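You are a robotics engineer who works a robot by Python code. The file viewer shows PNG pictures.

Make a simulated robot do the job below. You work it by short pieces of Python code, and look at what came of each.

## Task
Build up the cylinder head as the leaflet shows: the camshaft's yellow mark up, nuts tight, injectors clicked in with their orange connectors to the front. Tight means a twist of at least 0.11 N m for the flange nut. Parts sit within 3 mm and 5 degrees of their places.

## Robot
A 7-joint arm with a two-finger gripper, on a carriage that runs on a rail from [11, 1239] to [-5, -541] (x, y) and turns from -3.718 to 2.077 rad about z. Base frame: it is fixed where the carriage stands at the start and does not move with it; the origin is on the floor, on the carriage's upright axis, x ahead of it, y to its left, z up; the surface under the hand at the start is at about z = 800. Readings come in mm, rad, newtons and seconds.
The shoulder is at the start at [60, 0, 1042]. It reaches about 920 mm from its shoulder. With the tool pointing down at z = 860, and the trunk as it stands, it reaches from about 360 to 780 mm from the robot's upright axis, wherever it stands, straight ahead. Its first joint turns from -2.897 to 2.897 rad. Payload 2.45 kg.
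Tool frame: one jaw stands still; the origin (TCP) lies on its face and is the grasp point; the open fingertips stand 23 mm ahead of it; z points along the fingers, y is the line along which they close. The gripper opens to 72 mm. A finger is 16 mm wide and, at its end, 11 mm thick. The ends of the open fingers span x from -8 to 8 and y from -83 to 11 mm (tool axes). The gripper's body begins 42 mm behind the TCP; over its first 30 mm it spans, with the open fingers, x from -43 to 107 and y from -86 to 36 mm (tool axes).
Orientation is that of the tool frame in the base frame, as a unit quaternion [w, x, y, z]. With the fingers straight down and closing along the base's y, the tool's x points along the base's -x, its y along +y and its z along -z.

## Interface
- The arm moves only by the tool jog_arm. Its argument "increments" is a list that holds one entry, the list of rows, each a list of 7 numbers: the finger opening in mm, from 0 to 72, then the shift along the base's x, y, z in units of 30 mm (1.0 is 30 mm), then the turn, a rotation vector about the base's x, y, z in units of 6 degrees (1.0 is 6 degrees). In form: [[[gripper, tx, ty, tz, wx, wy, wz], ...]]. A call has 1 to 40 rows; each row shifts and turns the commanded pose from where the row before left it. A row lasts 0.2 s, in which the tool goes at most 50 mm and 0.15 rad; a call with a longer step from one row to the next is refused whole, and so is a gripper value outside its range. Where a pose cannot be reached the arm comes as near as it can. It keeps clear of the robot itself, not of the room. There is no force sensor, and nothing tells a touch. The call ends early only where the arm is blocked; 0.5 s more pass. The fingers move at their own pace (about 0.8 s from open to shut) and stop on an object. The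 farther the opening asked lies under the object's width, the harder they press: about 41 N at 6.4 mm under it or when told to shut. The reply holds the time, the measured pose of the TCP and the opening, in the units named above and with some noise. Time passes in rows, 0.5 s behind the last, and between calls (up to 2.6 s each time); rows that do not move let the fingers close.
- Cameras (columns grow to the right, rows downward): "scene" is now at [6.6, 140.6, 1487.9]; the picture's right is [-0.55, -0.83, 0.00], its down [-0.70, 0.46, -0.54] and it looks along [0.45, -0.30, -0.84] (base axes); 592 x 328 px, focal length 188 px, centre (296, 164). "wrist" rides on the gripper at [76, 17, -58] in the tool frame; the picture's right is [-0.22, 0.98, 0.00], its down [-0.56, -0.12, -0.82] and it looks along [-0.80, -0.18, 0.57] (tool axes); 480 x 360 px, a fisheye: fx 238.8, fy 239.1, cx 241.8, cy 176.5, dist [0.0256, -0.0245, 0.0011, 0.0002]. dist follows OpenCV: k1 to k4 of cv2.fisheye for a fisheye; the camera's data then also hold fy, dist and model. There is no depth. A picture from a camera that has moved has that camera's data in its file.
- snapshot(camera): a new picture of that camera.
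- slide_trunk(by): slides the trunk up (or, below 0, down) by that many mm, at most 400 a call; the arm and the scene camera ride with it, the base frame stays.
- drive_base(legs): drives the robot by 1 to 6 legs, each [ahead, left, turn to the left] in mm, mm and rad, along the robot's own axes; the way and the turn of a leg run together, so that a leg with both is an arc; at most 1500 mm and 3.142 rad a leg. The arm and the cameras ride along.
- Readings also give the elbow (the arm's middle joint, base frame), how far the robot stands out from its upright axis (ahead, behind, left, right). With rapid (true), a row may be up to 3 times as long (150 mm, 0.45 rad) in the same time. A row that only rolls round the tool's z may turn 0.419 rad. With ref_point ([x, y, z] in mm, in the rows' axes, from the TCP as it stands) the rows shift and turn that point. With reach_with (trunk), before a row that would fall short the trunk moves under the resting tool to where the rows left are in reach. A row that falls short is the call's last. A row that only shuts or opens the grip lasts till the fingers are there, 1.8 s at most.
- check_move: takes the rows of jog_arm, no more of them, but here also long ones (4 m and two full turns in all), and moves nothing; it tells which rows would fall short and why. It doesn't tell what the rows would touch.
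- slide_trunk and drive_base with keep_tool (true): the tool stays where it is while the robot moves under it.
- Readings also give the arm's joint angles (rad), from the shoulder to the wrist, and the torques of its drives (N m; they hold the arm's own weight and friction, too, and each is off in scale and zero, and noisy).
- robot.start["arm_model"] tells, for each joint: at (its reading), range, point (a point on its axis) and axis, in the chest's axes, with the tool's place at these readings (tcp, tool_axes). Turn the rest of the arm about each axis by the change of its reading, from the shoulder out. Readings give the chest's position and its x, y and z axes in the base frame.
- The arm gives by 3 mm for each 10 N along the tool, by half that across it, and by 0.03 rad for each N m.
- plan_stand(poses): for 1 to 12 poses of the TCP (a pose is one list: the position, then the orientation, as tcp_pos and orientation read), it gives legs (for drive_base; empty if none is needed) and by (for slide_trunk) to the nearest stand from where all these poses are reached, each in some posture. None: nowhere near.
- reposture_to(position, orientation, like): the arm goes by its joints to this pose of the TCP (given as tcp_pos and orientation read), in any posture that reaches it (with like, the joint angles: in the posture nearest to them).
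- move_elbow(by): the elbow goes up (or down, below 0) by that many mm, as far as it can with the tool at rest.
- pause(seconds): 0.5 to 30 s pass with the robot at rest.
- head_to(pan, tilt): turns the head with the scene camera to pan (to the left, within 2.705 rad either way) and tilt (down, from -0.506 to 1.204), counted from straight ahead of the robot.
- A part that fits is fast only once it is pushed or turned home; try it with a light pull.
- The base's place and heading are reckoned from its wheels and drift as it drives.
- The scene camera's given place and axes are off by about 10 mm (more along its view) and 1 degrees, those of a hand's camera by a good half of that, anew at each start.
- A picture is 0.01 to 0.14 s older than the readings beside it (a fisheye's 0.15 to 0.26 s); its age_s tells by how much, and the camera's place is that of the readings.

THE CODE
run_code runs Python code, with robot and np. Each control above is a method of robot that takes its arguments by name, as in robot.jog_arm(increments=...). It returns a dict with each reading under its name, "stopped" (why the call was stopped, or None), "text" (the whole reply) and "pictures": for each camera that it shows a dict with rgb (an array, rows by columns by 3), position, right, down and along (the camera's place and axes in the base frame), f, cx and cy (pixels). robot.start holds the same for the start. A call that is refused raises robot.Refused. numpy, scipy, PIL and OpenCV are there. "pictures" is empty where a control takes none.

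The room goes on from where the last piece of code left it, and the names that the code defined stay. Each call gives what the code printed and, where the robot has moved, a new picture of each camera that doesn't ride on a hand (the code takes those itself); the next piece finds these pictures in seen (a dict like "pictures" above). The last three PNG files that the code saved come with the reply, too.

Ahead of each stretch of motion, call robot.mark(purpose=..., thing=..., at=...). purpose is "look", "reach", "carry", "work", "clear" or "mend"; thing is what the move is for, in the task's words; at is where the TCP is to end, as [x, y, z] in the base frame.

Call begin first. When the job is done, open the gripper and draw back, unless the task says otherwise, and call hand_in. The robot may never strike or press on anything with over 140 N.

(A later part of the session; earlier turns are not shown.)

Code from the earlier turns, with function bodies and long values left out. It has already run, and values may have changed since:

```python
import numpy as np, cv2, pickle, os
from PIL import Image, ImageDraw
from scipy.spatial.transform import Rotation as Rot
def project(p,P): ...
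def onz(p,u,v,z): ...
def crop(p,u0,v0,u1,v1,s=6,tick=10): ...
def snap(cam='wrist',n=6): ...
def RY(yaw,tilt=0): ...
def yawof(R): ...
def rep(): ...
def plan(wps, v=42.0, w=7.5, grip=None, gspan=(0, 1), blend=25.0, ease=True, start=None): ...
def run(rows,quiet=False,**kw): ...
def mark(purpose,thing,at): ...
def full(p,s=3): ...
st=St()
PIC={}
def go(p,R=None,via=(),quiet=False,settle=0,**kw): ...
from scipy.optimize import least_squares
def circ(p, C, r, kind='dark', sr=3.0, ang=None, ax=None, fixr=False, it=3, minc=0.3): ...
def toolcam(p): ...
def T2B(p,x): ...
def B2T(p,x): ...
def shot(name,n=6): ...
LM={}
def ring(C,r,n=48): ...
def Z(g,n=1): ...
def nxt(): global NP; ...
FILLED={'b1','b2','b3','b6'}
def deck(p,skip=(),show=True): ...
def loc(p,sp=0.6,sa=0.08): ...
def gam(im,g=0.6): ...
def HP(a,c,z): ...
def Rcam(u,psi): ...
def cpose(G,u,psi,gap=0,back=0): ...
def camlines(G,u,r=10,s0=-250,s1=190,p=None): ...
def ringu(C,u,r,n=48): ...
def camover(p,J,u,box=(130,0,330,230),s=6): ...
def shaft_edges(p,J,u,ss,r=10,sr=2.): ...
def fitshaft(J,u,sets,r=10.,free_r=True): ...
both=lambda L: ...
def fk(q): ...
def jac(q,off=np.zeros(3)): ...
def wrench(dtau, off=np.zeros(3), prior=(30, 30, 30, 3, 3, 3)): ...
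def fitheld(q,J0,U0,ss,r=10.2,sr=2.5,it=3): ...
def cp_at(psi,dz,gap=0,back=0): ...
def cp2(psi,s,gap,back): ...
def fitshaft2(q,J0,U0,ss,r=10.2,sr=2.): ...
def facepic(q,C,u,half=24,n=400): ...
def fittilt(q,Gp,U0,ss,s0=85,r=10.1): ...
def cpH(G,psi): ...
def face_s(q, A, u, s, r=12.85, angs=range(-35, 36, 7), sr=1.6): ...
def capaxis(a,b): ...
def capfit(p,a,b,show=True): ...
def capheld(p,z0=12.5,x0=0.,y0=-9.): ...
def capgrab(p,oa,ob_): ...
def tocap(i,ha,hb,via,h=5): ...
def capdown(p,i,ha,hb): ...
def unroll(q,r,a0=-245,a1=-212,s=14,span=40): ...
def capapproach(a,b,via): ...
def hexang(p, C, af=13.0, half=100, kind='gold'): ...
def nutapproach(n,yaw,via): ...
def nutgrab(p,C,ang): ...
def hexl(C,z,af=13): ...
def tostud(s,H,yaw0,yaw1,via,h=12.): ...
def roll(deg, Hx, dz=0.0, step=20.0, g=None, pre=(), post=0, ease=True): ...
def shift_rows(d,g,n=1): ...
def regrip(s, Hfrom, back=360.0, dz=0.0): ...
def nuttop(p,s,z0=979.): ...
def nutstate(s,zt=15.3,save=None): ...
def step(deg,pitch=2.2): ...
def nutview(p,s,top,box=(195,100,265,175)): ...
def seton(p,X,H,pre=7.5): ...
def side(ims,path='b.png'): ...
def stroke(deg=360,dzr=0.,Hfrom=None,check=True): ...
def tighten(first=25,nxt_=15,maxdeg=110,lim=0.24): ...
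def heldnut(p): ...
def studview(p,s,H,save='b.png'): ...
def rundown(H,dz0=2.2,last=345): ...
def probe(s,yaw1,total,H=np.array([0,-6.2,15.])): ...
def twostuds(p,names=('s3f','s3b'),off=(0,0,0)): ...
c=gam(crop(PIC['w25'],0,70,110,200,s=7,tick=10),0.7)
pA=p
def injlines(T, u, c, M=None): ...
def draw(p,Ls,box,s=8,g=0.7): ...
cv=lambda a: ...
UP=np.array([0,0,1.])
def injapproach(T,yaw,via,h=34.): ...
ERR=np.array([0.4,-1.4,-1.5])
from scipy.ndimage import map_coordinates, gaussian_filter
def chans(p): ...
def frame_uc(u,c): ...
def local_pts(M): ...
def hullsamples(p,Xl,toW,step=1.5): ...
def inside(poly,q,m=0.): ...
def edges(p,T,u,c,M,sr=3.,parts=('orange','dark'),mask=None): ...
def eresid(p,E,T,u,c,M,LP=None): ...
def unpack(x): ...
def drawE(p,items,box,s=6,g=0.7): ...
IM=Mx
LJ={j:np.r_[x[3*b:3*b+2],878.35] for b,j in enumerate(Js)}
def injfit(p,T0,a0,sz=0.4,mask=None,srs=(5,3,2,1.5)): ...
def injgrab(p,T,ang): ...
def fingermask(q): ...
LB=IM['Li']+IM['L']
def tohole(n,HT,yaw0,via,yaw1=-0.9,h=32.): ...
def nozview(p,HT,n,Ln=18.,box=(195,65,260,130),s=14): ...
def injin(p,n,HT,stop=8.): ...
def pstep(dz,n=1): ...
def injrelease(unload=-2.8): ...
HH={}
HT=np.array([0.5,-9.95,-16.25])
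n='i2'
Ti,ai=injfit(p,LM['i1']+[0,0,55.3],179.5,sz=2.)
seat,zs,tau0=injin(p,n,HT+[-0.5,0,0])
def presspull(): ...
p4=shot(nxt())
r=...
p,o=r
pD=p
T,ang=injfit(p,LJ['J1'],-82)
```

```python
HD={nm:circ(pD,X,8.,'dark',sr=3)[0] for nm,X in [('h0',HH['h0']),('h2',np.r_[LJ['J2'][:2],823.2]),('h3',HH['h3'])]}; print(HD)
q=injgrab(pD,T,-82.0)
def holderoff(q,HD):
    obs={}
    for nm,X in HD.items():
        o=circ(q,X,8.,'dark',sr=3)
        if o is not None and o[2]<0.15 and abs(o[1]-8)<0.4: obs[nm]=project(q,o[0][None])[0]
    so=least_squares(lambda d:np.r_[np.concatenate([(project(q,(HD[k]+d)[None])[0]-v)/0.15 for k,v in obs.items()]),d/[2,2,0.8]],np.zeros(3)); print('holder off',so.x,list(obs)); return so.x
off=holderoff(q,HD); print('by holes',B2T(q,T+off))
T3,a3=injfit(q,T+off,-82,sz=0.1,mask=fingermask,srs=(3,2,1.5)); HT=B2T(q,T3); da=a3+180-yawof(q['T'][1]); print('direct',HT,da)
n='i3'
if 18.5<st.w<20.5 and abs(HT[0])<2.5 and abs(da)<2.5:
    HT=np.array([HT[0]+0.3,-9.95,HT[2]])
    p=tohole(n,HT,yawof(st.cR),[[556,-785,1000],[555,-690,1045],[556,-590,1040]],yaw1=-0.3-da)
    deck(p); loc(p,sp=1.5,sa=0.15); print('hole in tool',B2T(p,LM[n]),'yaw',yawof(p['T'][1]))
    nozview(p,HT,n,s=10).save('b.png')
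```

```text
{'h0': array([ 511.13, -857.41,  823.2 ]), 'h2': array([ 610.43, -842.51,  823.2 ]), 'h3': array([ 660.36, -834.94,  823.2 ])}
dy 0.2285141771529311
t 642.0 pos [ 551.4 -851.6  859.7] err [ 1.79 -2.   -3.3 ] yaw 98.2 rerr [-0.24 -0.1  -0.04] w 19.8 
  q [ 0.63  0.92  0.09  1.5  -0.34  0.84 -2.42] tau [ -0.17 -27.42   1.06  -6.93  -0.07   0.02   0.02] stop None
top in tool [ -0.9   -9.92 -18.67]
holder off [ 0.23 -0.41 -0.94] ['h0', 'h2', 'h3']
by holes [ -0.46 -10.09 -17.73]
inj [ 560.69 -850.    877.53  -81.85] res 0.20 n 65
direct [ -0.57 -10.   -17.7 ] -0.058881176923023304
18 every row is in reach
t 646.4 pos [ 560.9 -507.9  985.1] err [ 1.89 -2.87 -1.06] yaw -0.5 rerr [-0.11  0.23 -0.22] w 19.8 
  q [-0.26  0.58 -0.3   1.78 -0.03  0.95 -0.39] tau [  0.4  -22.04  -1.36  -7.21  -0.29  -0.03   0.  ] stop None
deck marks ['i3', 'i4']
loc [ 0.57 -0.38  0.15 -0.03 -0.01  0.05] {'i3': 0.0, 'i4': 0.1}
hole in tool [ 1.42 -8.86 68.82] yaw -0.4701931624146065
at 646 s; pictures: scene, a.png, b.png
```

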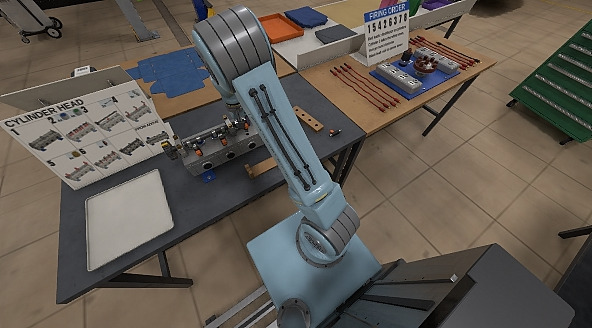

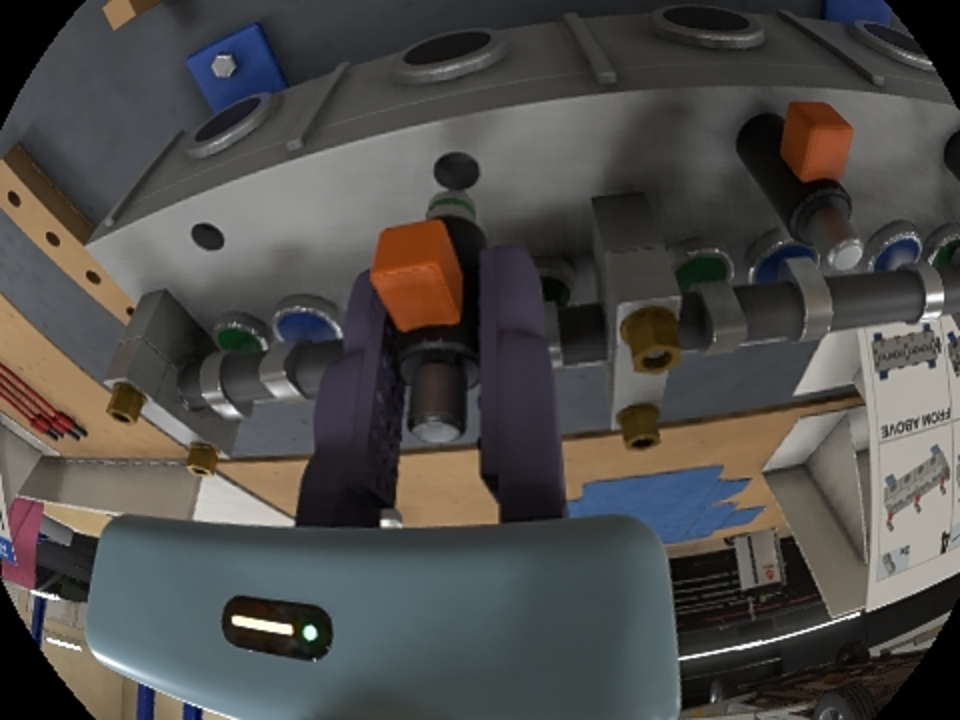

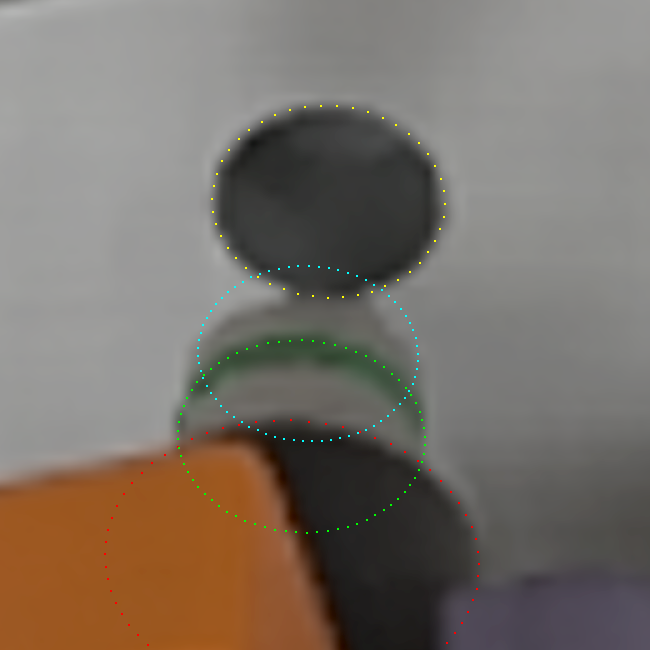

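```python
Ti,ai=injfit(p,LM['i2']+[0,0,55.3],179.5,sz=2.); print('i2 injector',Ti-LM['i2'],ai)
seat,zs,tau0=injin(p,n,HT+[0.2,0,0])
ok=presspull()
p4=shot(nxt()); deck(p4,skip=(n,)); loc(p4,sp=1.5,sa=0.15); print(B2T(p4,LM[n]),HT[2]+LB); full(p4,2).save('a.png')
```

```text
inj [ 561.54 -415.98  970.06  179.07] res 0.15 n 127
i2 injector [ 1.08  0.52 54.48] 179.06869945015814
corr [-1.48  1.1   0.  ] gap 31.738599356588693
t 647.9 pos [ 559.4 -507.5  960.4] err [ 1.87 -3.57 -2.02] yaw -0.3 rerr [-0.11  0.23 -0.1 ] w 19.8 
  q [-0.25  0.61 -0.28  1.81  0.01  0.88 -0.38] tau [ -0.39 -21.67  -1.72  -6.56  -0.26  -0.05   0.04] stop None
F [-2.21  0.39 -0.89 -0.15 -0.44 -0.05] z over seat 7.0
cmd over seat -10.0 z over seat 0.0 F [ -0.63  -0.72 -27.9 ] tau2 -8.9 w 19.8
cmd over seat 4.0 z over seat 0.0 F [-3.81  0.2  11.36] tau2 -27.8 w 19.8
rise 0.0
deck marks ['i4']
loc [ 0.04 -0.03  0.07 -0.   -0.    0.  ] {'i4': 0.0}
[ -0.39 -10.25  37.39] 37.08603562313844
at 650 s; pictures: scene, a.png
```

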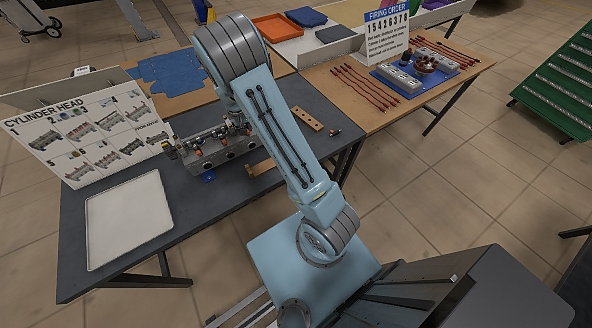

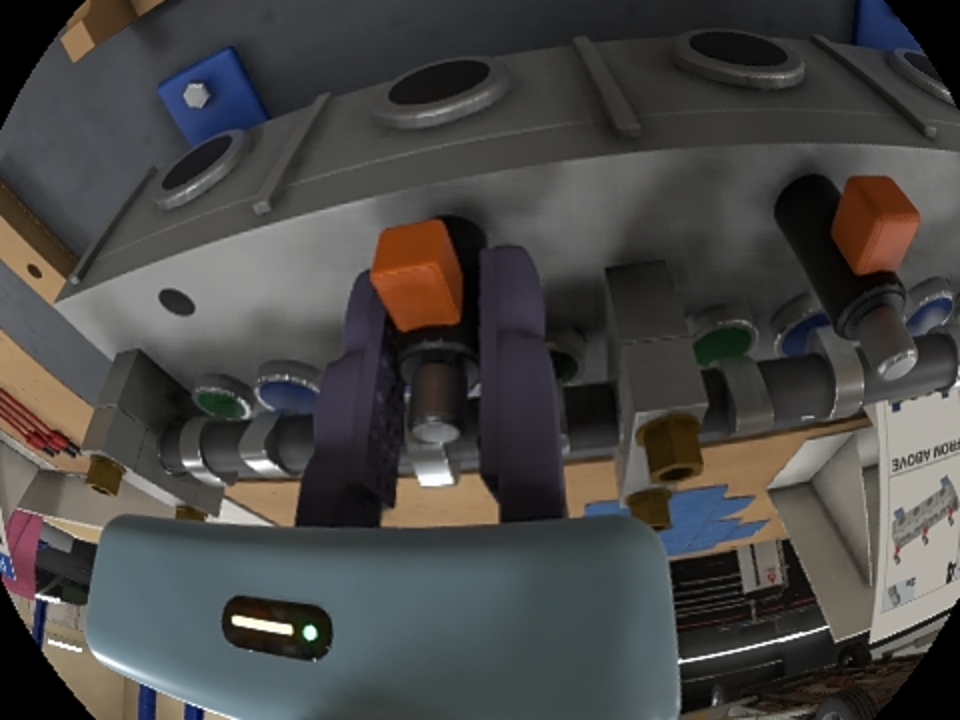

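```python
FILLED.add('i3')
def lying(v):
    # v: x,y of the inlet's top, heading of the axis (deg), dip of the connector (deg)
    u=cv(v[2]); c0=np.cross(u,UP); c=c0*np.cos(np.radians(v[3]))-UP*np.sin(np.radians(v[3])); return np.array([v[0],v[1],800.3+10.1+(v[4] if len(v)>4 else 0)]),u,c
def lyfit(ps,v,srs=(4,3,2,1.5),mask=None,sz=0.4):
    LP=local_pts(IM); v=np.r_[v[:4],0.]
    for sr in srs:
        EE=[edges(pk,*lying(v),IM,sr=sr,mask=mask) for pk in ps]
        so=least_squares(lambda w:np.r_[np.concatenate([eresid(pk,E,*lying(w),IM,LP)/0.3 for pk,E in zip(ps,EE)]),(w[3]-7)/3,w[4]/sz*2],v,loss='soft_l1'); v=so.x
    print('lying',v,'res %.2f'%(np.sqrt(np.median(so.fun**2))*0.3),[len(E) for E in EE]); return v
vL=lyfit([pA,pD],[423,-875.5,88,7])
side([drawE(pA,[(*lying(vL),IM)],(365,0,435,60),s=9),drawE(pD,[(*lying(vL),IM)],(365,0,435,60),s=9)])
def pickpose(v,beta=50.,gap=0.8,hF=8.4):
    T,u,c=lying(v); Rg=RY(v[2],-beta); F=T-33*u; F[2]=800.3+hF
    return F-Rg@np.array([0,-10.1-gap,23.]),Rg
tP,RP=pickpose(vL); print(tP,RP)
def rowsto(poses,g=46.):
    rows=[]; cp=st.cp.copy(); cR=st.cR.copy()
    for P_,R_ in poses:
        rows.append([g]+[float(a) for a in (np.array(P_)-cp)/30]+[float(a) for a in np.degrees(Rot.from_matrix(R_@cR.T).as_rotvec())/6]); cp=np.array(P_,float); cR=R_
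    return rows
base=[(st.cp+[0,0,60],st.cR),([500,-700,1010],RY(45,-20)),(tP+[0,20,50],RP),(tP,RP),(tP+[0,0,70],RP)]
Tt=RP.T@(lying(vL)[0]-tP); print('top in tool',Tt)
for yaw,mid in [(8,RY(50,-5)),(-90,None),(90,RY(90,-5))]:
    Rh=RY(yaw,40); th=HD['h0']+[0,0,55]-Rh@Tt
    if mid is None: mid=RP@Rot.from_rotvec([0,0,np.radians(90)]).as_matrix()
    print(yaw,th,robot.check_move(increments=[rowsto(base+[(0.5*(tP+th)+[0,0,90],mid),(th+[0,0,35],Rh),(th,Rh)])])['text'])
```

```text
lying [ 425.13 -876.14   86.63    0.12   -0.06] res 0.35 [59, 42]
[ 413.34 -890.86  823.48] [[-0.04 -1.   -0.04]
 [-0.64  0.06 -0.76]
 [ 0.77  0.   -0.64]]
top in tool [-19.96 -10.9   -3.33]
8 [ 496.59 -848.44  862.82] every row is in reach
-90 [ 522.03 -844.26  862.82] every row is in reach
90 [ 500.23 -870.55  862.82] every row is in reach
at 650 s; pictures: scene, b.png
```

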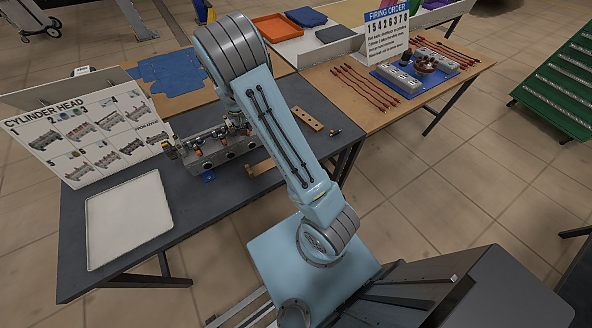

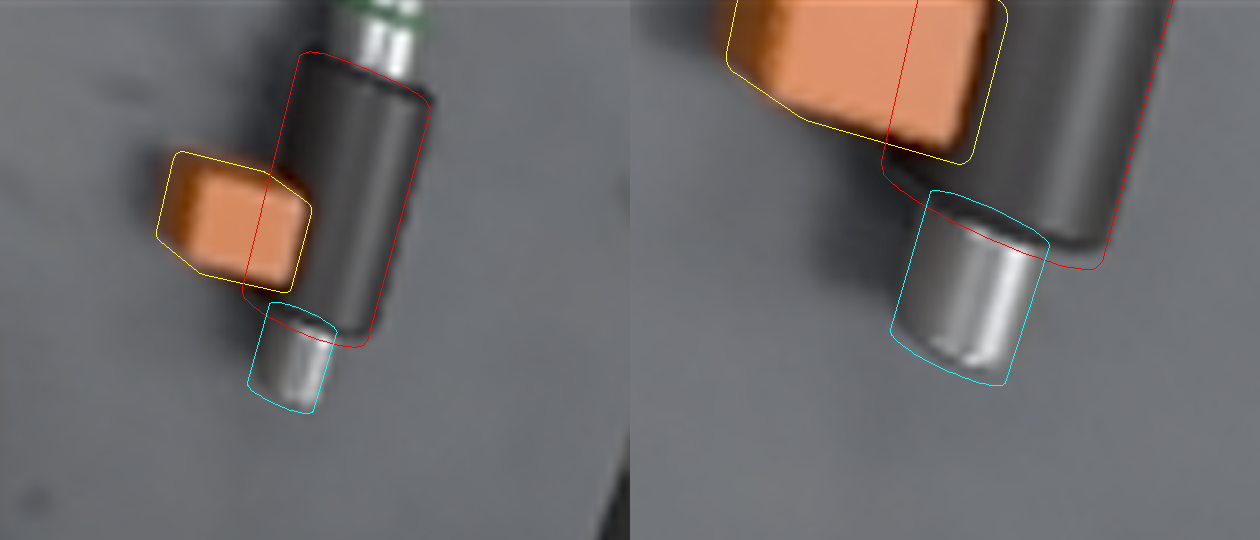

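```python
tc=toolcam(pD)
for uv in [(50,262),(44,315),(60,257),(120,262),(240,262),(300,258),(320,260),(333,275),(338,320)]:
    print(uv,onz(tc,uv[0],uv[1],-42.))
# holder corners in the present stand
for uv in [(336.5,23),(337,85),(101.5,133),(72.5,95)]: print(onz(pD,*uv,823.2))
sc=snap('scene','sG'); c=project(sc,st.pos[None])[0]; print(c)
cands=[k for k in PIC if not k.startswith('w')]; print(cands)
```

```text
(50, 262) [  -2.02 -111.44  -42.  ]
(44, 315) [196.6  192.06 -42.  ]
(60, 257) [ 12.59 -81.11 -42.  ]
(120, 262) [ 14.21 -41.32 -42.  ]
(240, 262) [ 14.51   2.33 -42.  ]
(300, 258) [ 13.46  19.51 -42.  ]
(320, 260) [  8.27  25.7  -42.  ]
(333, 275) [-20.93  33.73 -42.  ]
(338, 320) [1873.78 -271.08  -42.  ]
[ 485.16 -886.21  823.2 ]
[ 477.43 -837.06  823.2 ]
[ 685.63 -806.52  823.2 ]
[ 691.87 -854.97  823.2 ]
Traceback (most recent call last):
  File "code156", line 6, in <module>
    sc=snap('scene','sG'); c=project(sc,st.pos[None])[0]; print(c)
  File "code2", line 76, in snap
    ps=[robot.snapshot(camera=cam)['pictures'][cam] for _ in range(n)]
                                                             ~~~~~^^^
TypeError: 'str' object cannot be interpreted as an integer
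at 650 s; pictures: none, as the robot has not moved
```

```python
def pickpose(v,beta=45.,gap=0.8,hF=8.3):
    T,u,c=lying(v); Rg=RY(v[2],-beta); F=T-32*u; F[2]=800.3+hF
    return F-Rg@np.array([0,-10.1-gap,23.]),Rg
tP,RP=pickpose(vL); uL=lying(vL)[1]
injrelease(-3.8)
th=tP+uL*16+[0,0,38]+RP@np.array([0,3.,0])
rows=plan([(np.array([525,-640,1020.]),RY(30,-10)),(np.array([450,-780,965.]),RY(70,-33)),(th+uL*12+[0,0,30],RP),(th-ERR,RP)],v=[42,42,42,18],w=8.3,grip=46)
rr=robot.check_move(increments=[rows]); print(len(rows),rr['text'])
if 'every row' in rr['text']:
    mark('reach','injector',th); run(rows+Z(46,2))
    pE=shot(nxt()); full(pE,2).save('a.png')
    vE=lyfit([pE],vL,srs=(6,4,3,2,1.5),mask=lambda q:q[1]<118 or 175<q[0]<237)
    drawE(pE,[(*lying(vE),IM)],(160,20,290,190),s=6).save('b.png')
rep()
```

```text
16 every row is in reach
t 655.6 pos [ 413.2 -875.6  863.6] err [ 2.33 -1.94 -0.76] yaw 86.2 rerr [-0.26  0.02 -0.41] w 45.8 
  q [-0.2   1.15 -1.02  2.13 -0.98 -0.17 -0.71] tau [ -0.41 -21.1   -7.91  -1.83   0.16   0.68   0.13] stop None
lying [ 424.87 -876.64   88.52    3.35    3.19] res 0.23 [121]
t 655.6 pos [ 413.2 -875.6  863.6] err [ 2.33 -1.94 -0.76] yaw 86.2 rerr [-0.26  0.02 -0.41] w 45.8 
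  q [-0.2   1.15 -1.02  2.13 -0.98 -0.17 -0.71] tau [ -0.41 -21.1   -7.91  -1.83   0.16   0.68   0.13] stop None
at 656 s; pictures: scene, a.png, b.png
```

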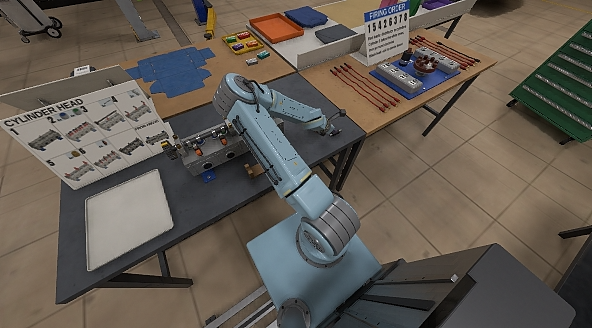

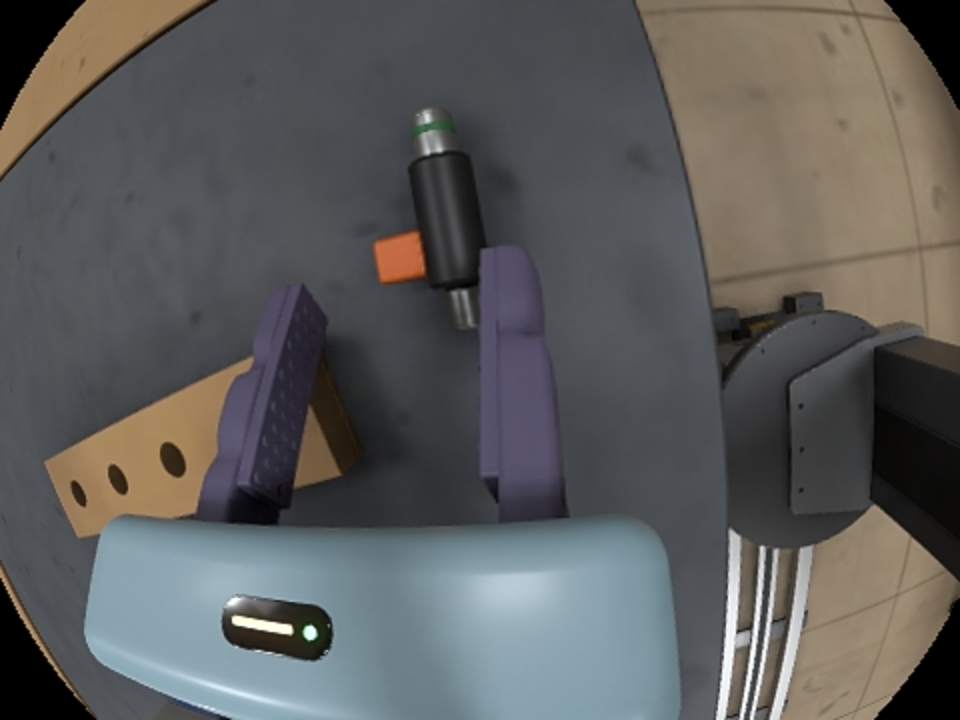

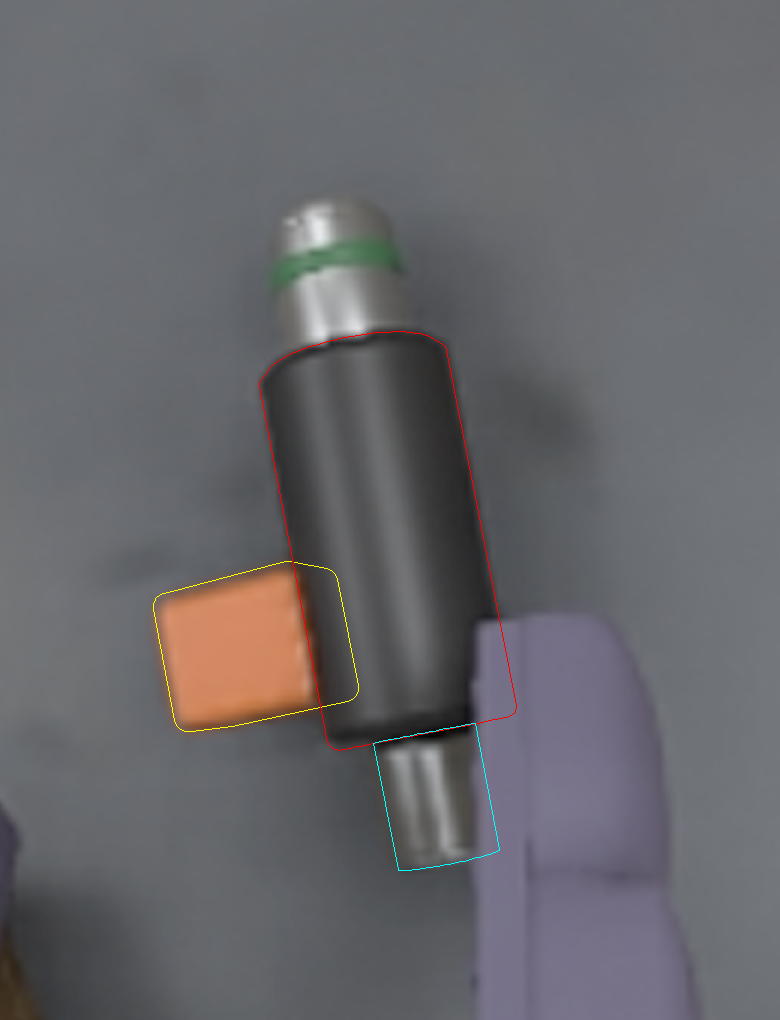

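```python
HD['h1']=np.r_[0.5*(HD['h0'][:2]+HD['h2'][:2]),823.2]
for nm in ['h1','h2','h3']: print(nm,circ(pE,HD[nm],8.,'dark',sr=3),HD[nm])
offE=holderoff(pE,{k:HD[k] for k in ['h1','h2','h3']})
print(pE['T'][0],st.pos)
print('corner',onz(pE,181.8,228,800.3),onz(pE,170.3,237.5,823.2))
mk=lambda q:q[1]<118 or 175<q[0]<237
for sz in [0.01,0.1]: v_=lyfit([pE],vE,srs=(3,2,1.5),mask=mk,sz=sz)
vE0=lyfit([pE],vE,srs=(3,2,1.5),mask=mk,sz=0.01)
T_,u_,c_=lying(vE0)
print('tip',(onz(pE,160+333/6,20+200/6,810.4)-T_)@u_,'oring',(onz(pE,160+338/6,20+252/6,817)-T_)@u_)
side([drawE(pE,[(*lying(vE0),IM)],(170,40,260,180),s=6),gam(crop(pE,20,160,190,280,s=5,tick=10),0.7)])
```

```text
h1 (array([ 563.15, -849.64,  823.2 ]), 8.108202758600015, 0.11513358094662118, 1.0) [ 560.78 -849.96  823.2 ]
h2 (array([ 613.25, -842.39,  823.2 ]), 8.048006357817982, 0.11625527719105877, 1.0) [ 610.43 -842.51  823.2 ]
h3 (array([ 663.51, -835.23,  823.2 ]), 8.01190405405411, 0.19852901157668512, 1.0) [ 660.36 -834.94  823.2 ]
holder off [1.61 0.02 0.67] ['h1', 'h2']
[ 412.44 -875.6   863.01] [ 413.2 -875.6  863.6]
corner [ 480.74 -834.41  800.3 ] [ 479.61 -836.16  823.2 ]
lying [ 424.96 -877.21   89.37    0.12    0.  ] res 0.38 [117]
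lying [ 424.93 -876.83   88.74    1.91    2.14] res 0.30 [119]
lying [ 424.96 -877.21   89.37    0.12    0.  ] res 0.38 [117]
tip -74.18754972337919 oring -65.46040751266172
at 656 s; pictures: b.png
```

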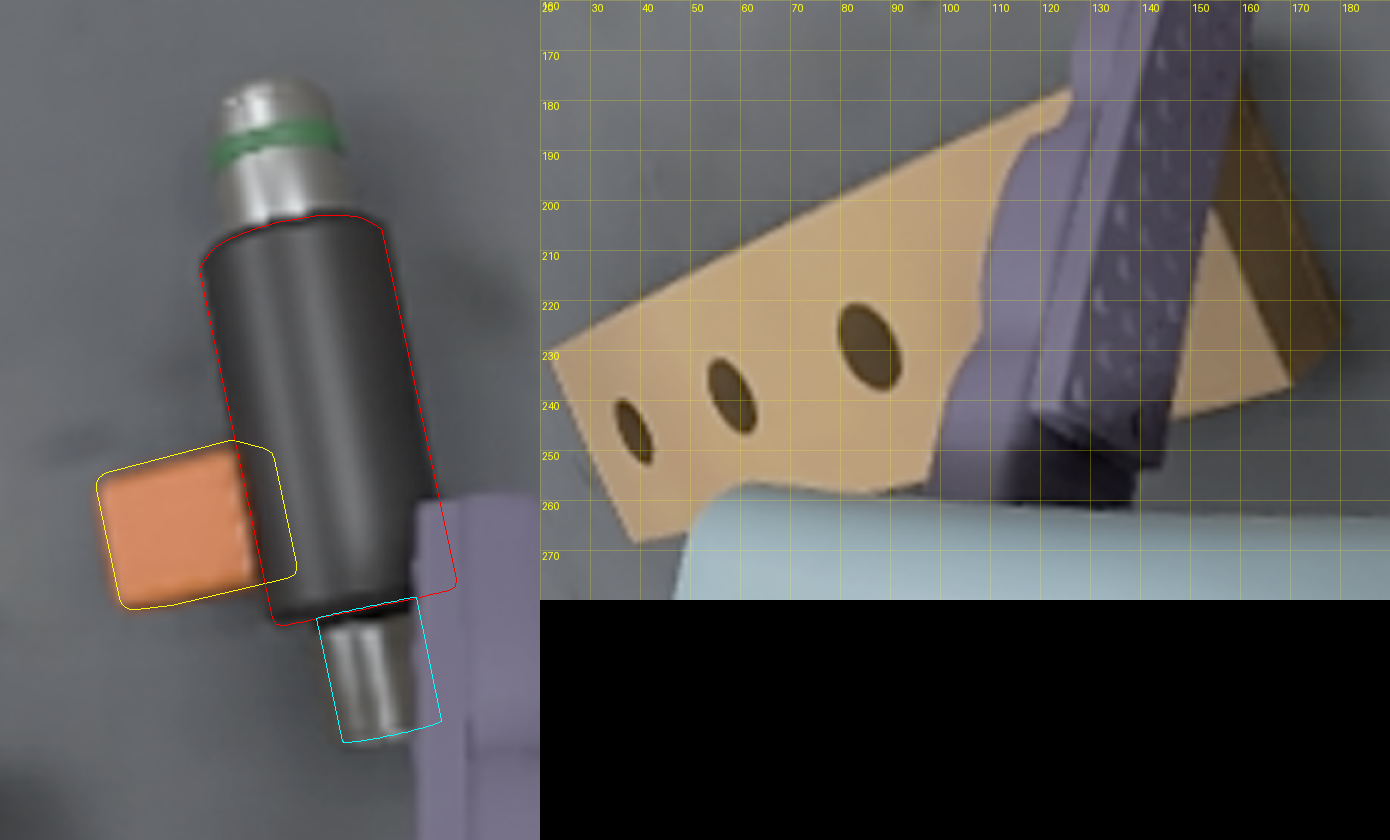

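```python
vF=np.array([424.95,-877.0,89.0,2.,0.9])
t,Rg=pickpose(vF,hF=9.5,gap=0.9)
Rm=pE['T'][1]; dR=Rg@Rm.T; print('dR',np.degrees(Rot.from_matrix(dR).as_rotvec()))
Rn=dR@st.cR; tc_=st.cp+t-pE['T'][0]; sy=Rn@np.array([0,1.,0]); uL=lying(vF)[1]; tau0=st.tau.copy()
rows=plan([(tc_+[0,0,17]+uL*6+2.5*sy,Rn),(tc_+[0,0,5]+uL*1.5+1.2*sy,Rn),(tc_,Rn)],v=[14,8,3.5])+Z(st.g,2)
print(robot.check_move(increments=[rows])['text'])
mark('reach','injector',t); run(rows)
pF=shot(nxt()); print(pF['T'][0],t,'F',wrench(st.tau-tau0))
oF=holderoff(pF,{k:HD[k] for k in ['h1','h2','h3']})
vG=lyfit([pF],vF,srs=(4,3,2,1.5),mask=lambda q:q[1]<118 or 170<q[0]<237,sz=0.1)
print('top in tool',B2T(pF,lying(np.r_[vG[:4],oF[2]+0.3])[0]))
full(pF,2).save('a.png')
```

```text
dR [0.14 0.02 2.73]
every row is in reach
t 657.3 pos [ 413.3 -893.1  826.4] err [ 1.2  -2.49 -1.02] yaw 89.3 rerr [-0.29 -0.05 -0.06] w 45.8 
  q [-0.19  1.32 -1.07  2.09 -0.82 -0.35 -0.72] tau [ -0.34 -21.78  -8.63  -0.87   0.25   0.57   0.1 ] stop None
[ 412.95 -892.39  825.69] [ 413.68 -892.54  826.06] F [-3.97  1.63  2.48 -0.06 -0.74  0.79]
holder off [-0.46  0.18  0.02] ['h1', 'h2']
lying [ 423.51 -876.92   89.07   -1.53    0.9 ] res 0.24 [126]
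top in tool [-21.62 -10.37  -0.48]
at 657 s; pictures: scene, a.png
```

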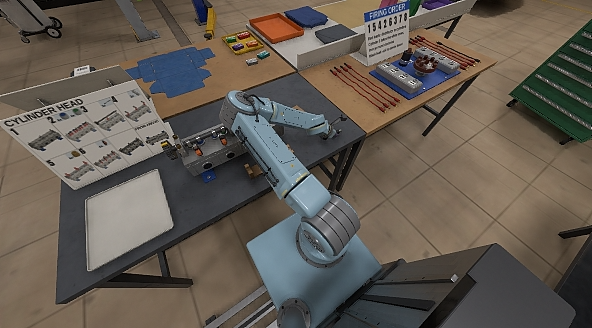

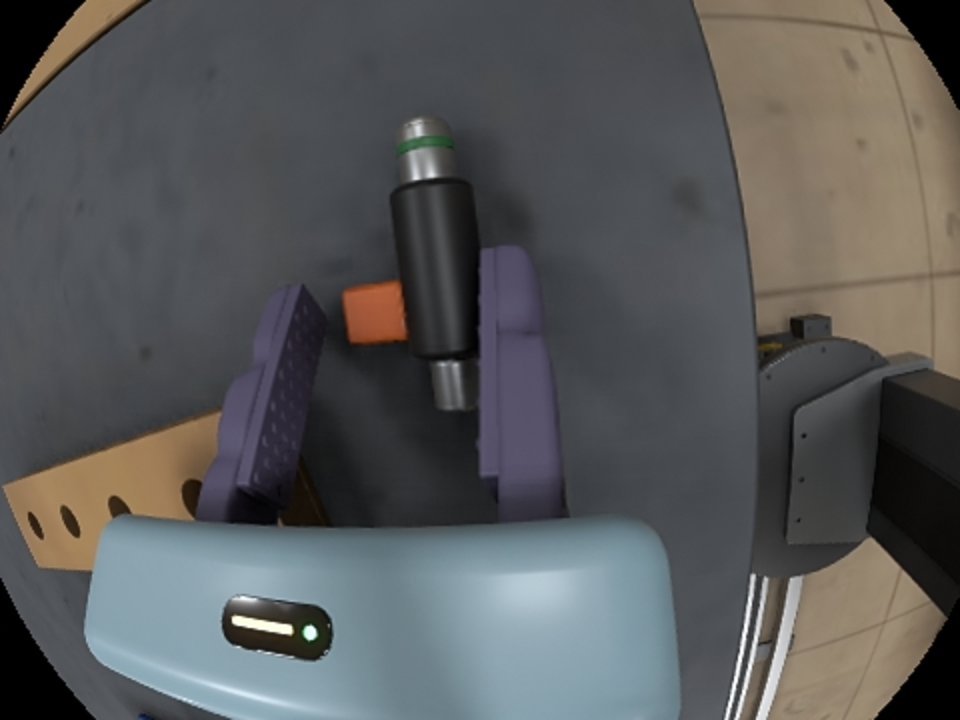

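```python
run([[46.,0,0,-0.7/30,0,0,0]]+Z(0,3))
pG=shot(nxt()); full(pG,2).save('a.png')
vH=lyfit([pG],vG,srs=(4,3,2,1.5),mask=lambda q:q[1]<118 or (195<q[0]<237 and q[1]<200),sz=0.05)
Tt=B2T(pG,lying(vH)[0]); ut=pG['T'][1].T@lying(vH)[1]; print('top in tool',Tt,'axis in tool',ut)
drawE(pG,[(*lying(vH),IM)],(150,45,270,215),s=5).save('b.png')
```

```text
t 658.6 pos [ 414.4 -892.7  823.9] err [ 2.3  -2.09 -2.82] yaw 89.3 rerr [-0.29 -0.05 -0.06] w 35.7 
  q [-0.19  1.32 -1.07  2.09 -0.81 -0.35 -0.72] tau [ -0.04 -21.58  -8.57  -0.81   0.17   0.68   0.11] stop None
lying [ 424.36 -877.4    88.05   -1.55    0.02] res 0.16 [81]
top in tool [-20.5  -10.63  -1.18] axis in tool [-0.71 -0.02 -0.71]
at 659 s; pictures: scene, a.png, b.png
```

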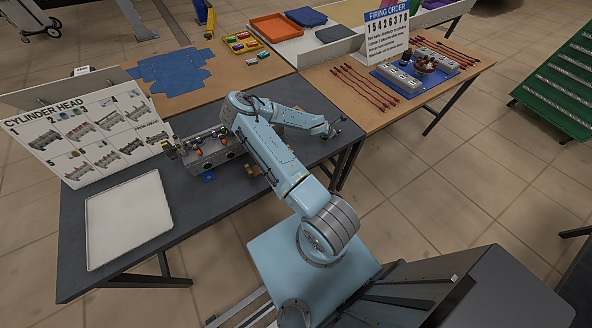

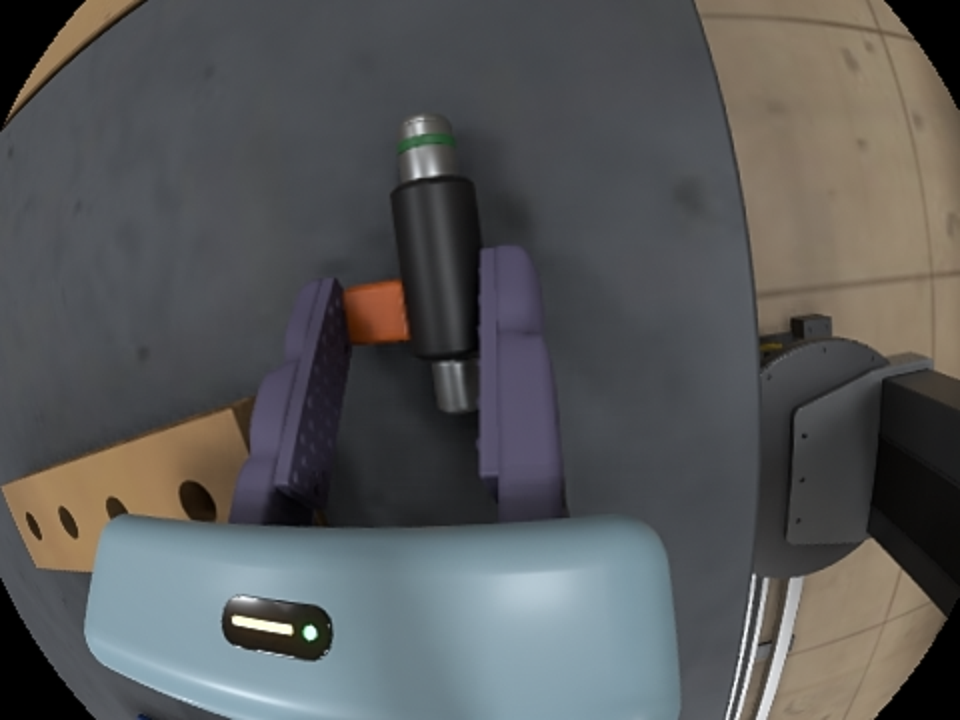

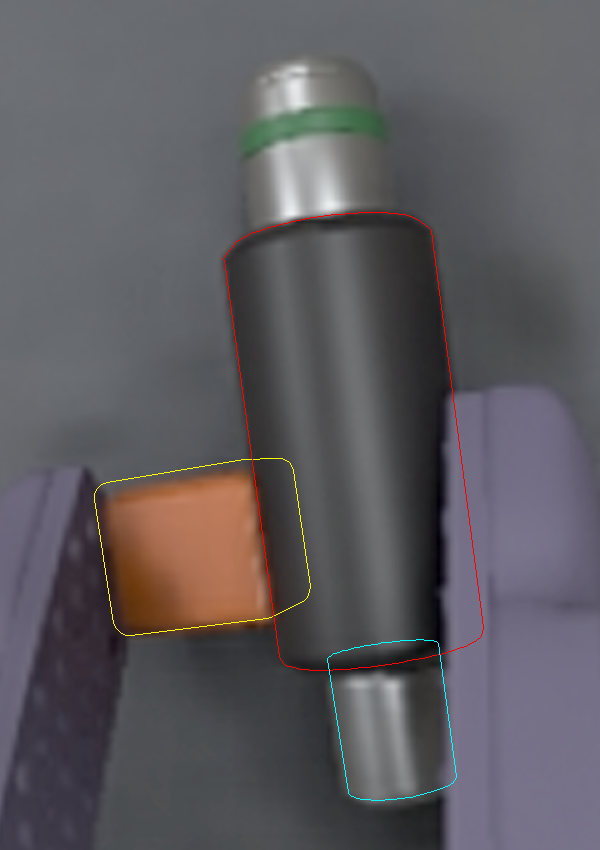

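```python
Rm=pG['T'][1]; _,u_,c_=lying(np.r_[vH[:2],88.5,0.,0.]); ut=Rm.T@u_; ct=Rm.T@c_; Tt=np.array([-20.6,-10.5,-1.1])
Ft=np.c_[ct,np.cross(ut,ct),ut]; Fw=np.c_[cv(-82),np.cross(UP,cv(-82)),UP]; Rh=Fw@Ft.T; print(Rh,RY(8,45))
Rhc=Rh@(Rm.T@st.cR)
th=HD['h0']+[0,0,LB+19+12]-Rh@Tt
from scipy.spatial.transform import Slerp
sl=Slerp([0,1],Rot.from_matrix([st.cR,Rhc])); Rs=lambda f:sl(f).as_matrix()
p0=st.cp.copy(); E2=np.array([1.5,-2.0,-1.8])
rows=plan([(p0+[0,0,14],st.cR),(p0+[1,2,52],Rs(0.1)),(np.array([440,-878,912.]),Rs(0.45)),(np.array([478,-857,918.]),Rs(0.8)),(th-E2+[0,0,14],Rhc),(th-E2,Rhc)],v=[14,25,30,30,30,10],w=8.0)
rr=robot.check_move(increments=[rows]); print(len(rows),rr['text'],th)
if 'every row' in rr['text']:
    mark('carry','injector',th); run(rows+Z(st.g,3))
    pH=shot(nxt()); full(pH,2).save('a.png')
rep()
```

```text
[[-0.7  -0.14  0.7 ]
 [-0.11  0.99  0.09]
 [-0.71 -0.01 -0.71]] [[-0.7  -0.14  0.7 ]
 [-0.1   0.99  0.1 ]
 [-0.71  0.   -0.71]]
19 every row is in reach [ 496.01 -849.13  893.52]
t 663.2 pos [ 496.9 -849.   893.5] err [ 2.39 -1.87 -1.82] yaw 7.5 rerr [ 0.08  0.3  -0.52] w 35.7 
  q [ 1.42  0.98  0.85  2.02 -0.28 -0.07 -0.82] tau [ -0.2  -22.56   7.15  -4.01  -0.25  -0.56  -0.12] stop None
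t 663.2 pos [ 496.9 -849.   893.5] err [ 2.39 -1.87 -1.82] yaw 7.5 rerr [ 0.08  0.3  -0.52] w 35.7 
  q [ 1.42  0.98  0.85  2.02 -0.28 -0.07 -0.82] tau [ -0.2  -22.56   7.15  -4.01  -0.25  -0.56  -0.12] stop None
at 663 s; pictures: scene, a.png
```

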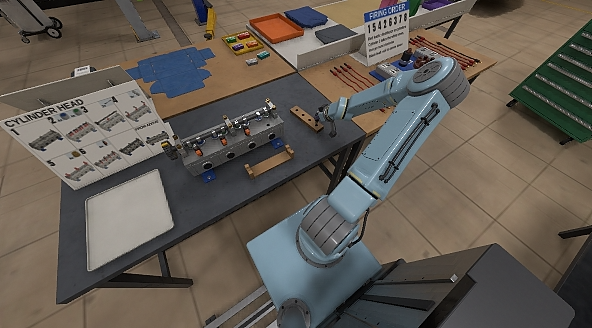

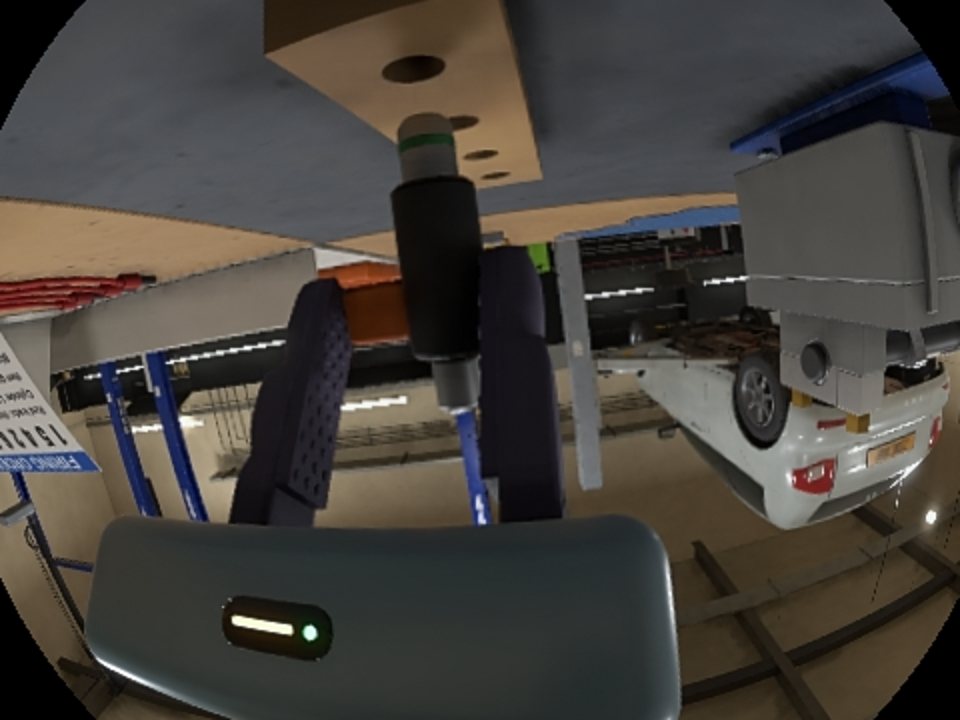

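```python
for nm in ['h0','h2','h3']: print(nm,circ(pH,HD[nm],8.,'dark',sr=3),HD[nm])
# picture-space fit of the holes' rims
def rimfit(p,names,extra=()):
    I=chans(p)['dark']; d=np.zeros(3); ts=np.arange(-3,3.01,0.25)
    for it in range(4):
        obs=[]
        for nm in names:
            Rg_=ring(HD[nm]+d,8.); uv=project(p,Rg_); tg=np.roll(uv,-1,0)-np.roll(uv,1,0); nn=np.c_[tg[:,1],-tg[:,0]]; nn/=np.linalg.norm(nn,axis=1)[:,None]
            nn*=np.sign(((uv-uv.mean(0))*nn).sum(1))[:,None]; Lm=p['rgb'].astype(float).mean(2)
            for X,q_,n_ in zip(Rg_-d,uv,nn):
                tt=ts if nm=='h0' else ts*0.5
                v=map_coordinates(Lm,[q_[1]+tt*n_[1],q_[0]+tt*n_[0]],order=1); g=np.gradient(gaussian_filter(v,2)); m=g.argmax()
                if 1<m<len(tt)-2: obs.append((X,q_+n_*tt[m],n_))
        X=np.array([o[0] for o in obs]); Q=np.array([o[1] for o in obs]); N=np.array([o[2] for o in obs])
        so=least_squares(lambda d:np.r_[((project(p,X+d)-Q)*N).sum(1)/0.6,d/[1.5,1.5,1.]],d,loss='soft_l1'); d=so.x
    return d
dH=rimfit(pH,['h0','h2','h3']); print(dH)
Tw=T2B(pH,Tt); uw=pH['T'][1]@ut; cw=pH['T'][1]@ct; tip=Tw-uw*(LB+17); print('tip',tip,'hole',HD['h0']+dH,'axis',uw)
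im=drawE(pH,[(Tw,uw,cw,IM)],(170,15,290,215),s=5); d=ImageDraw.Draw(im)
for L,col in [(ring(HD[k]+dH,8),(0,255,255)) for k in HD]+[(ring(Tw-uw*(LB+10.5),7),(0,255,0))]:
    for x_ in (project(pH,L)-np.array([170,15]))*5: d.point(tuple(x_),fill=col)
im.save('b.png')
```

```text
h0 (array([ 510.35, -857.47,  823.2 ]), 7.949197936265622, 0.06075618131893945, 1.0) [ 511.13 -857.41  823.2 ]
h2 (array([ 608.17, -843.12,  823.2 ]), 7.805173407104918, 0.41498104107610345, 0.9861111111111112) [ 610.43 -842.51  823.2 ]
h3 (array([ 657.43, -836.33,  823.2 ]), 8.09649197818208, 0.5061757482474563, 1.0) [ 660.36 -834.94  823.2 ]
[ 1.25 -0.39 -0.98]
tip [ 512.55 -857.28  836.99] hole [ 512.37 -857.8   822.22] axis [ 0. -0.  1.]
at 663 s; pictures: b.png
```

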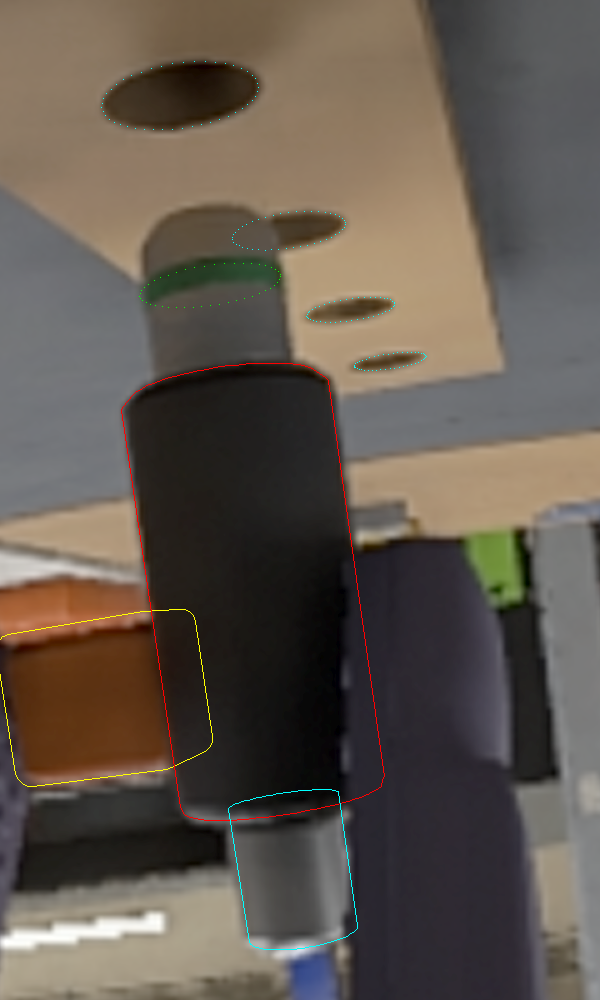

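```python
tau0=st.tau.copy(); d=np.array([-0.2,-0.8,0]); z0=st.pos[2]; t=st.cp+d+[0,0,-30.5]
mark('carry','injector',t)
go(t,via=[(st.cp+d+[0,0,-9],None)],v=[7,5],settle=1)
print('F',wrench(st.tau-tau0),'sunk',z0-st.pos[2])
pI=shot(nxt()); full(pI,2).save('a.png')
```

```text
t 665.0 pos [ 495.5 -850.6  862.5] err [ 1.19 -2.67 -2.32] yaw 7.5 rerr [ 0.08  0.3  -0.52] w 35.7 
  q [ 1.4   1.03  0.81  2.01 -0.29 -0.12 -0.83] tau [ -0.68 -22.45   7.06  -3.87  -0.22  -0.71  -0.09] stop None
F [ 0.73  1.51 -0.9  -0.45  0.08 -0.46] sunk 31.0
at 665 s; pictures: scene, a.png
```

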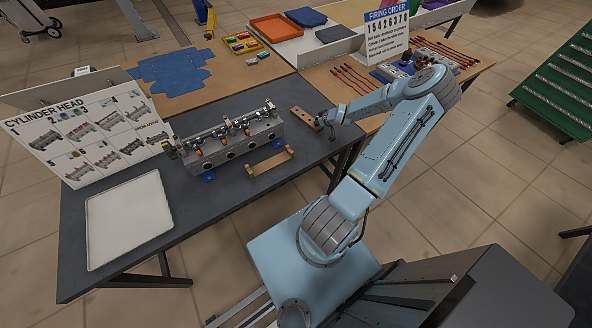

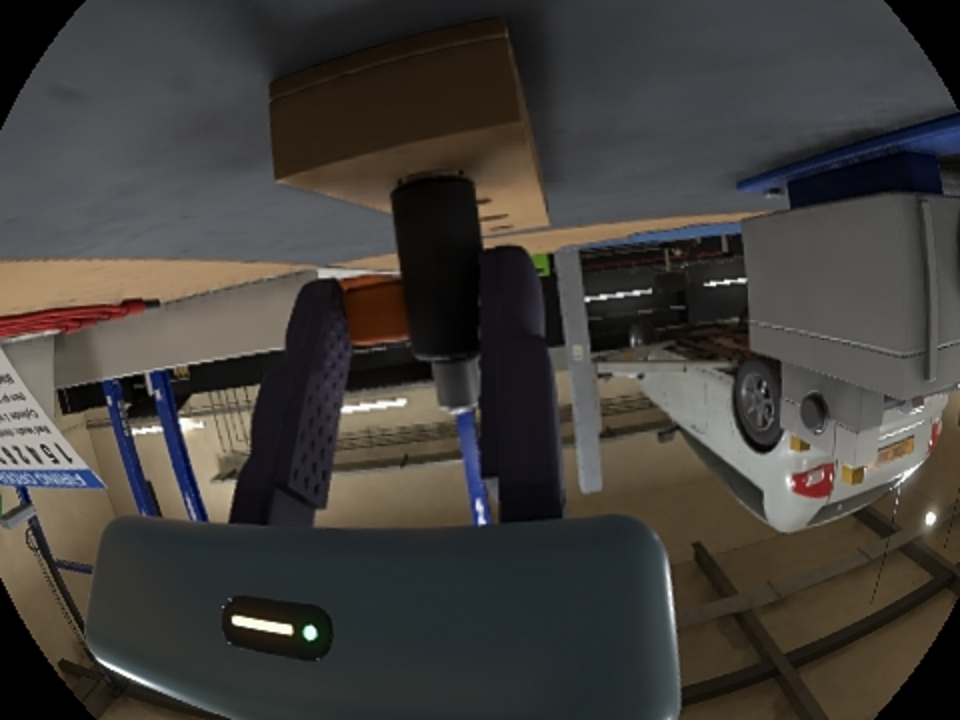

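```python
sy=st.cR@np.array([0,1.,0]); T4=np.r_[HD['h0'][:2],878.4]
mark('clear','injector',st.pos+[-14,0,30])
run([[0.,0,0,-1.2/30,0,0,0]]+Z(44)+[[44.]+[float(v) for v in 2.5*sy/30]+[0,0,0]],quiet=True)
R0=st.cR.copy(); Rg=RY(98); sl=Slerp([0,1],Rot.from_matrix([R0,Rg])); th=T4-Rg@np.array([0,-14.,34]); p0=st.cp.copy()
rows=plan([(p0+R0@np.array([0,0,-14.])+[0,0,10],R0),(p0+R0@np.array([0,0,-20.])+[0,0,40],sl(0.12).as_matrix()),(th+[-4,2,16],sl(0.62).as_matrix()),(th-ERR,Rg)],v=[14,22,20,12],w=8.3,grip=44)
for k,rw in enumerate(rows):
    if k>=5: rw[0]=34.
rr=robot.check_move(increments=[rows]); print(len(rows),rr['text'])
if 'every row' in rr['text']:
    mark('reach','injector',th); run(rows+Z(34,3))
    p=shot(nxt()); full(p,2).save('a.png'); T,ang=injfit(p,T4,-82); drawE(p,[(T,UP,cv(ang),IM)],(170,40,300,170),s=6).save('b.png')
rep()
```

```text
15 every row is in reach
t 669.8 pos [ 506.  -886.5  901.7] err [ 2.42 -3.36 -1.97] yaw 105.8 rerr [-0.18 -0.03 -0.19] w 34.0 
  q [ 1.14  1.34  1.    0.99 -1.13  2.12 -2.96] tau [ -0.05 -29.08   7.12  -3.97   0.7    0.63  -0.06] stop None
inj [ 512.38 -858.87  878.88  -75.46] res 0.22 n 146
t 669.8 pos [ 506.  -886.5  901.7] err [ 2.42 -3.36 -1.97] yaw 105.8 rerr [-0.18 -0.03 -0.19] w 34.0 
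  q [ 1.14  1.34  1.    0.99 -1.13  2.12 -2.96] tau [ -0.05 -29.08   7.12  -3.97   0.7    0.63  -0.06] stop None
at 670 s; pictures: scene, a.png, b.png
```

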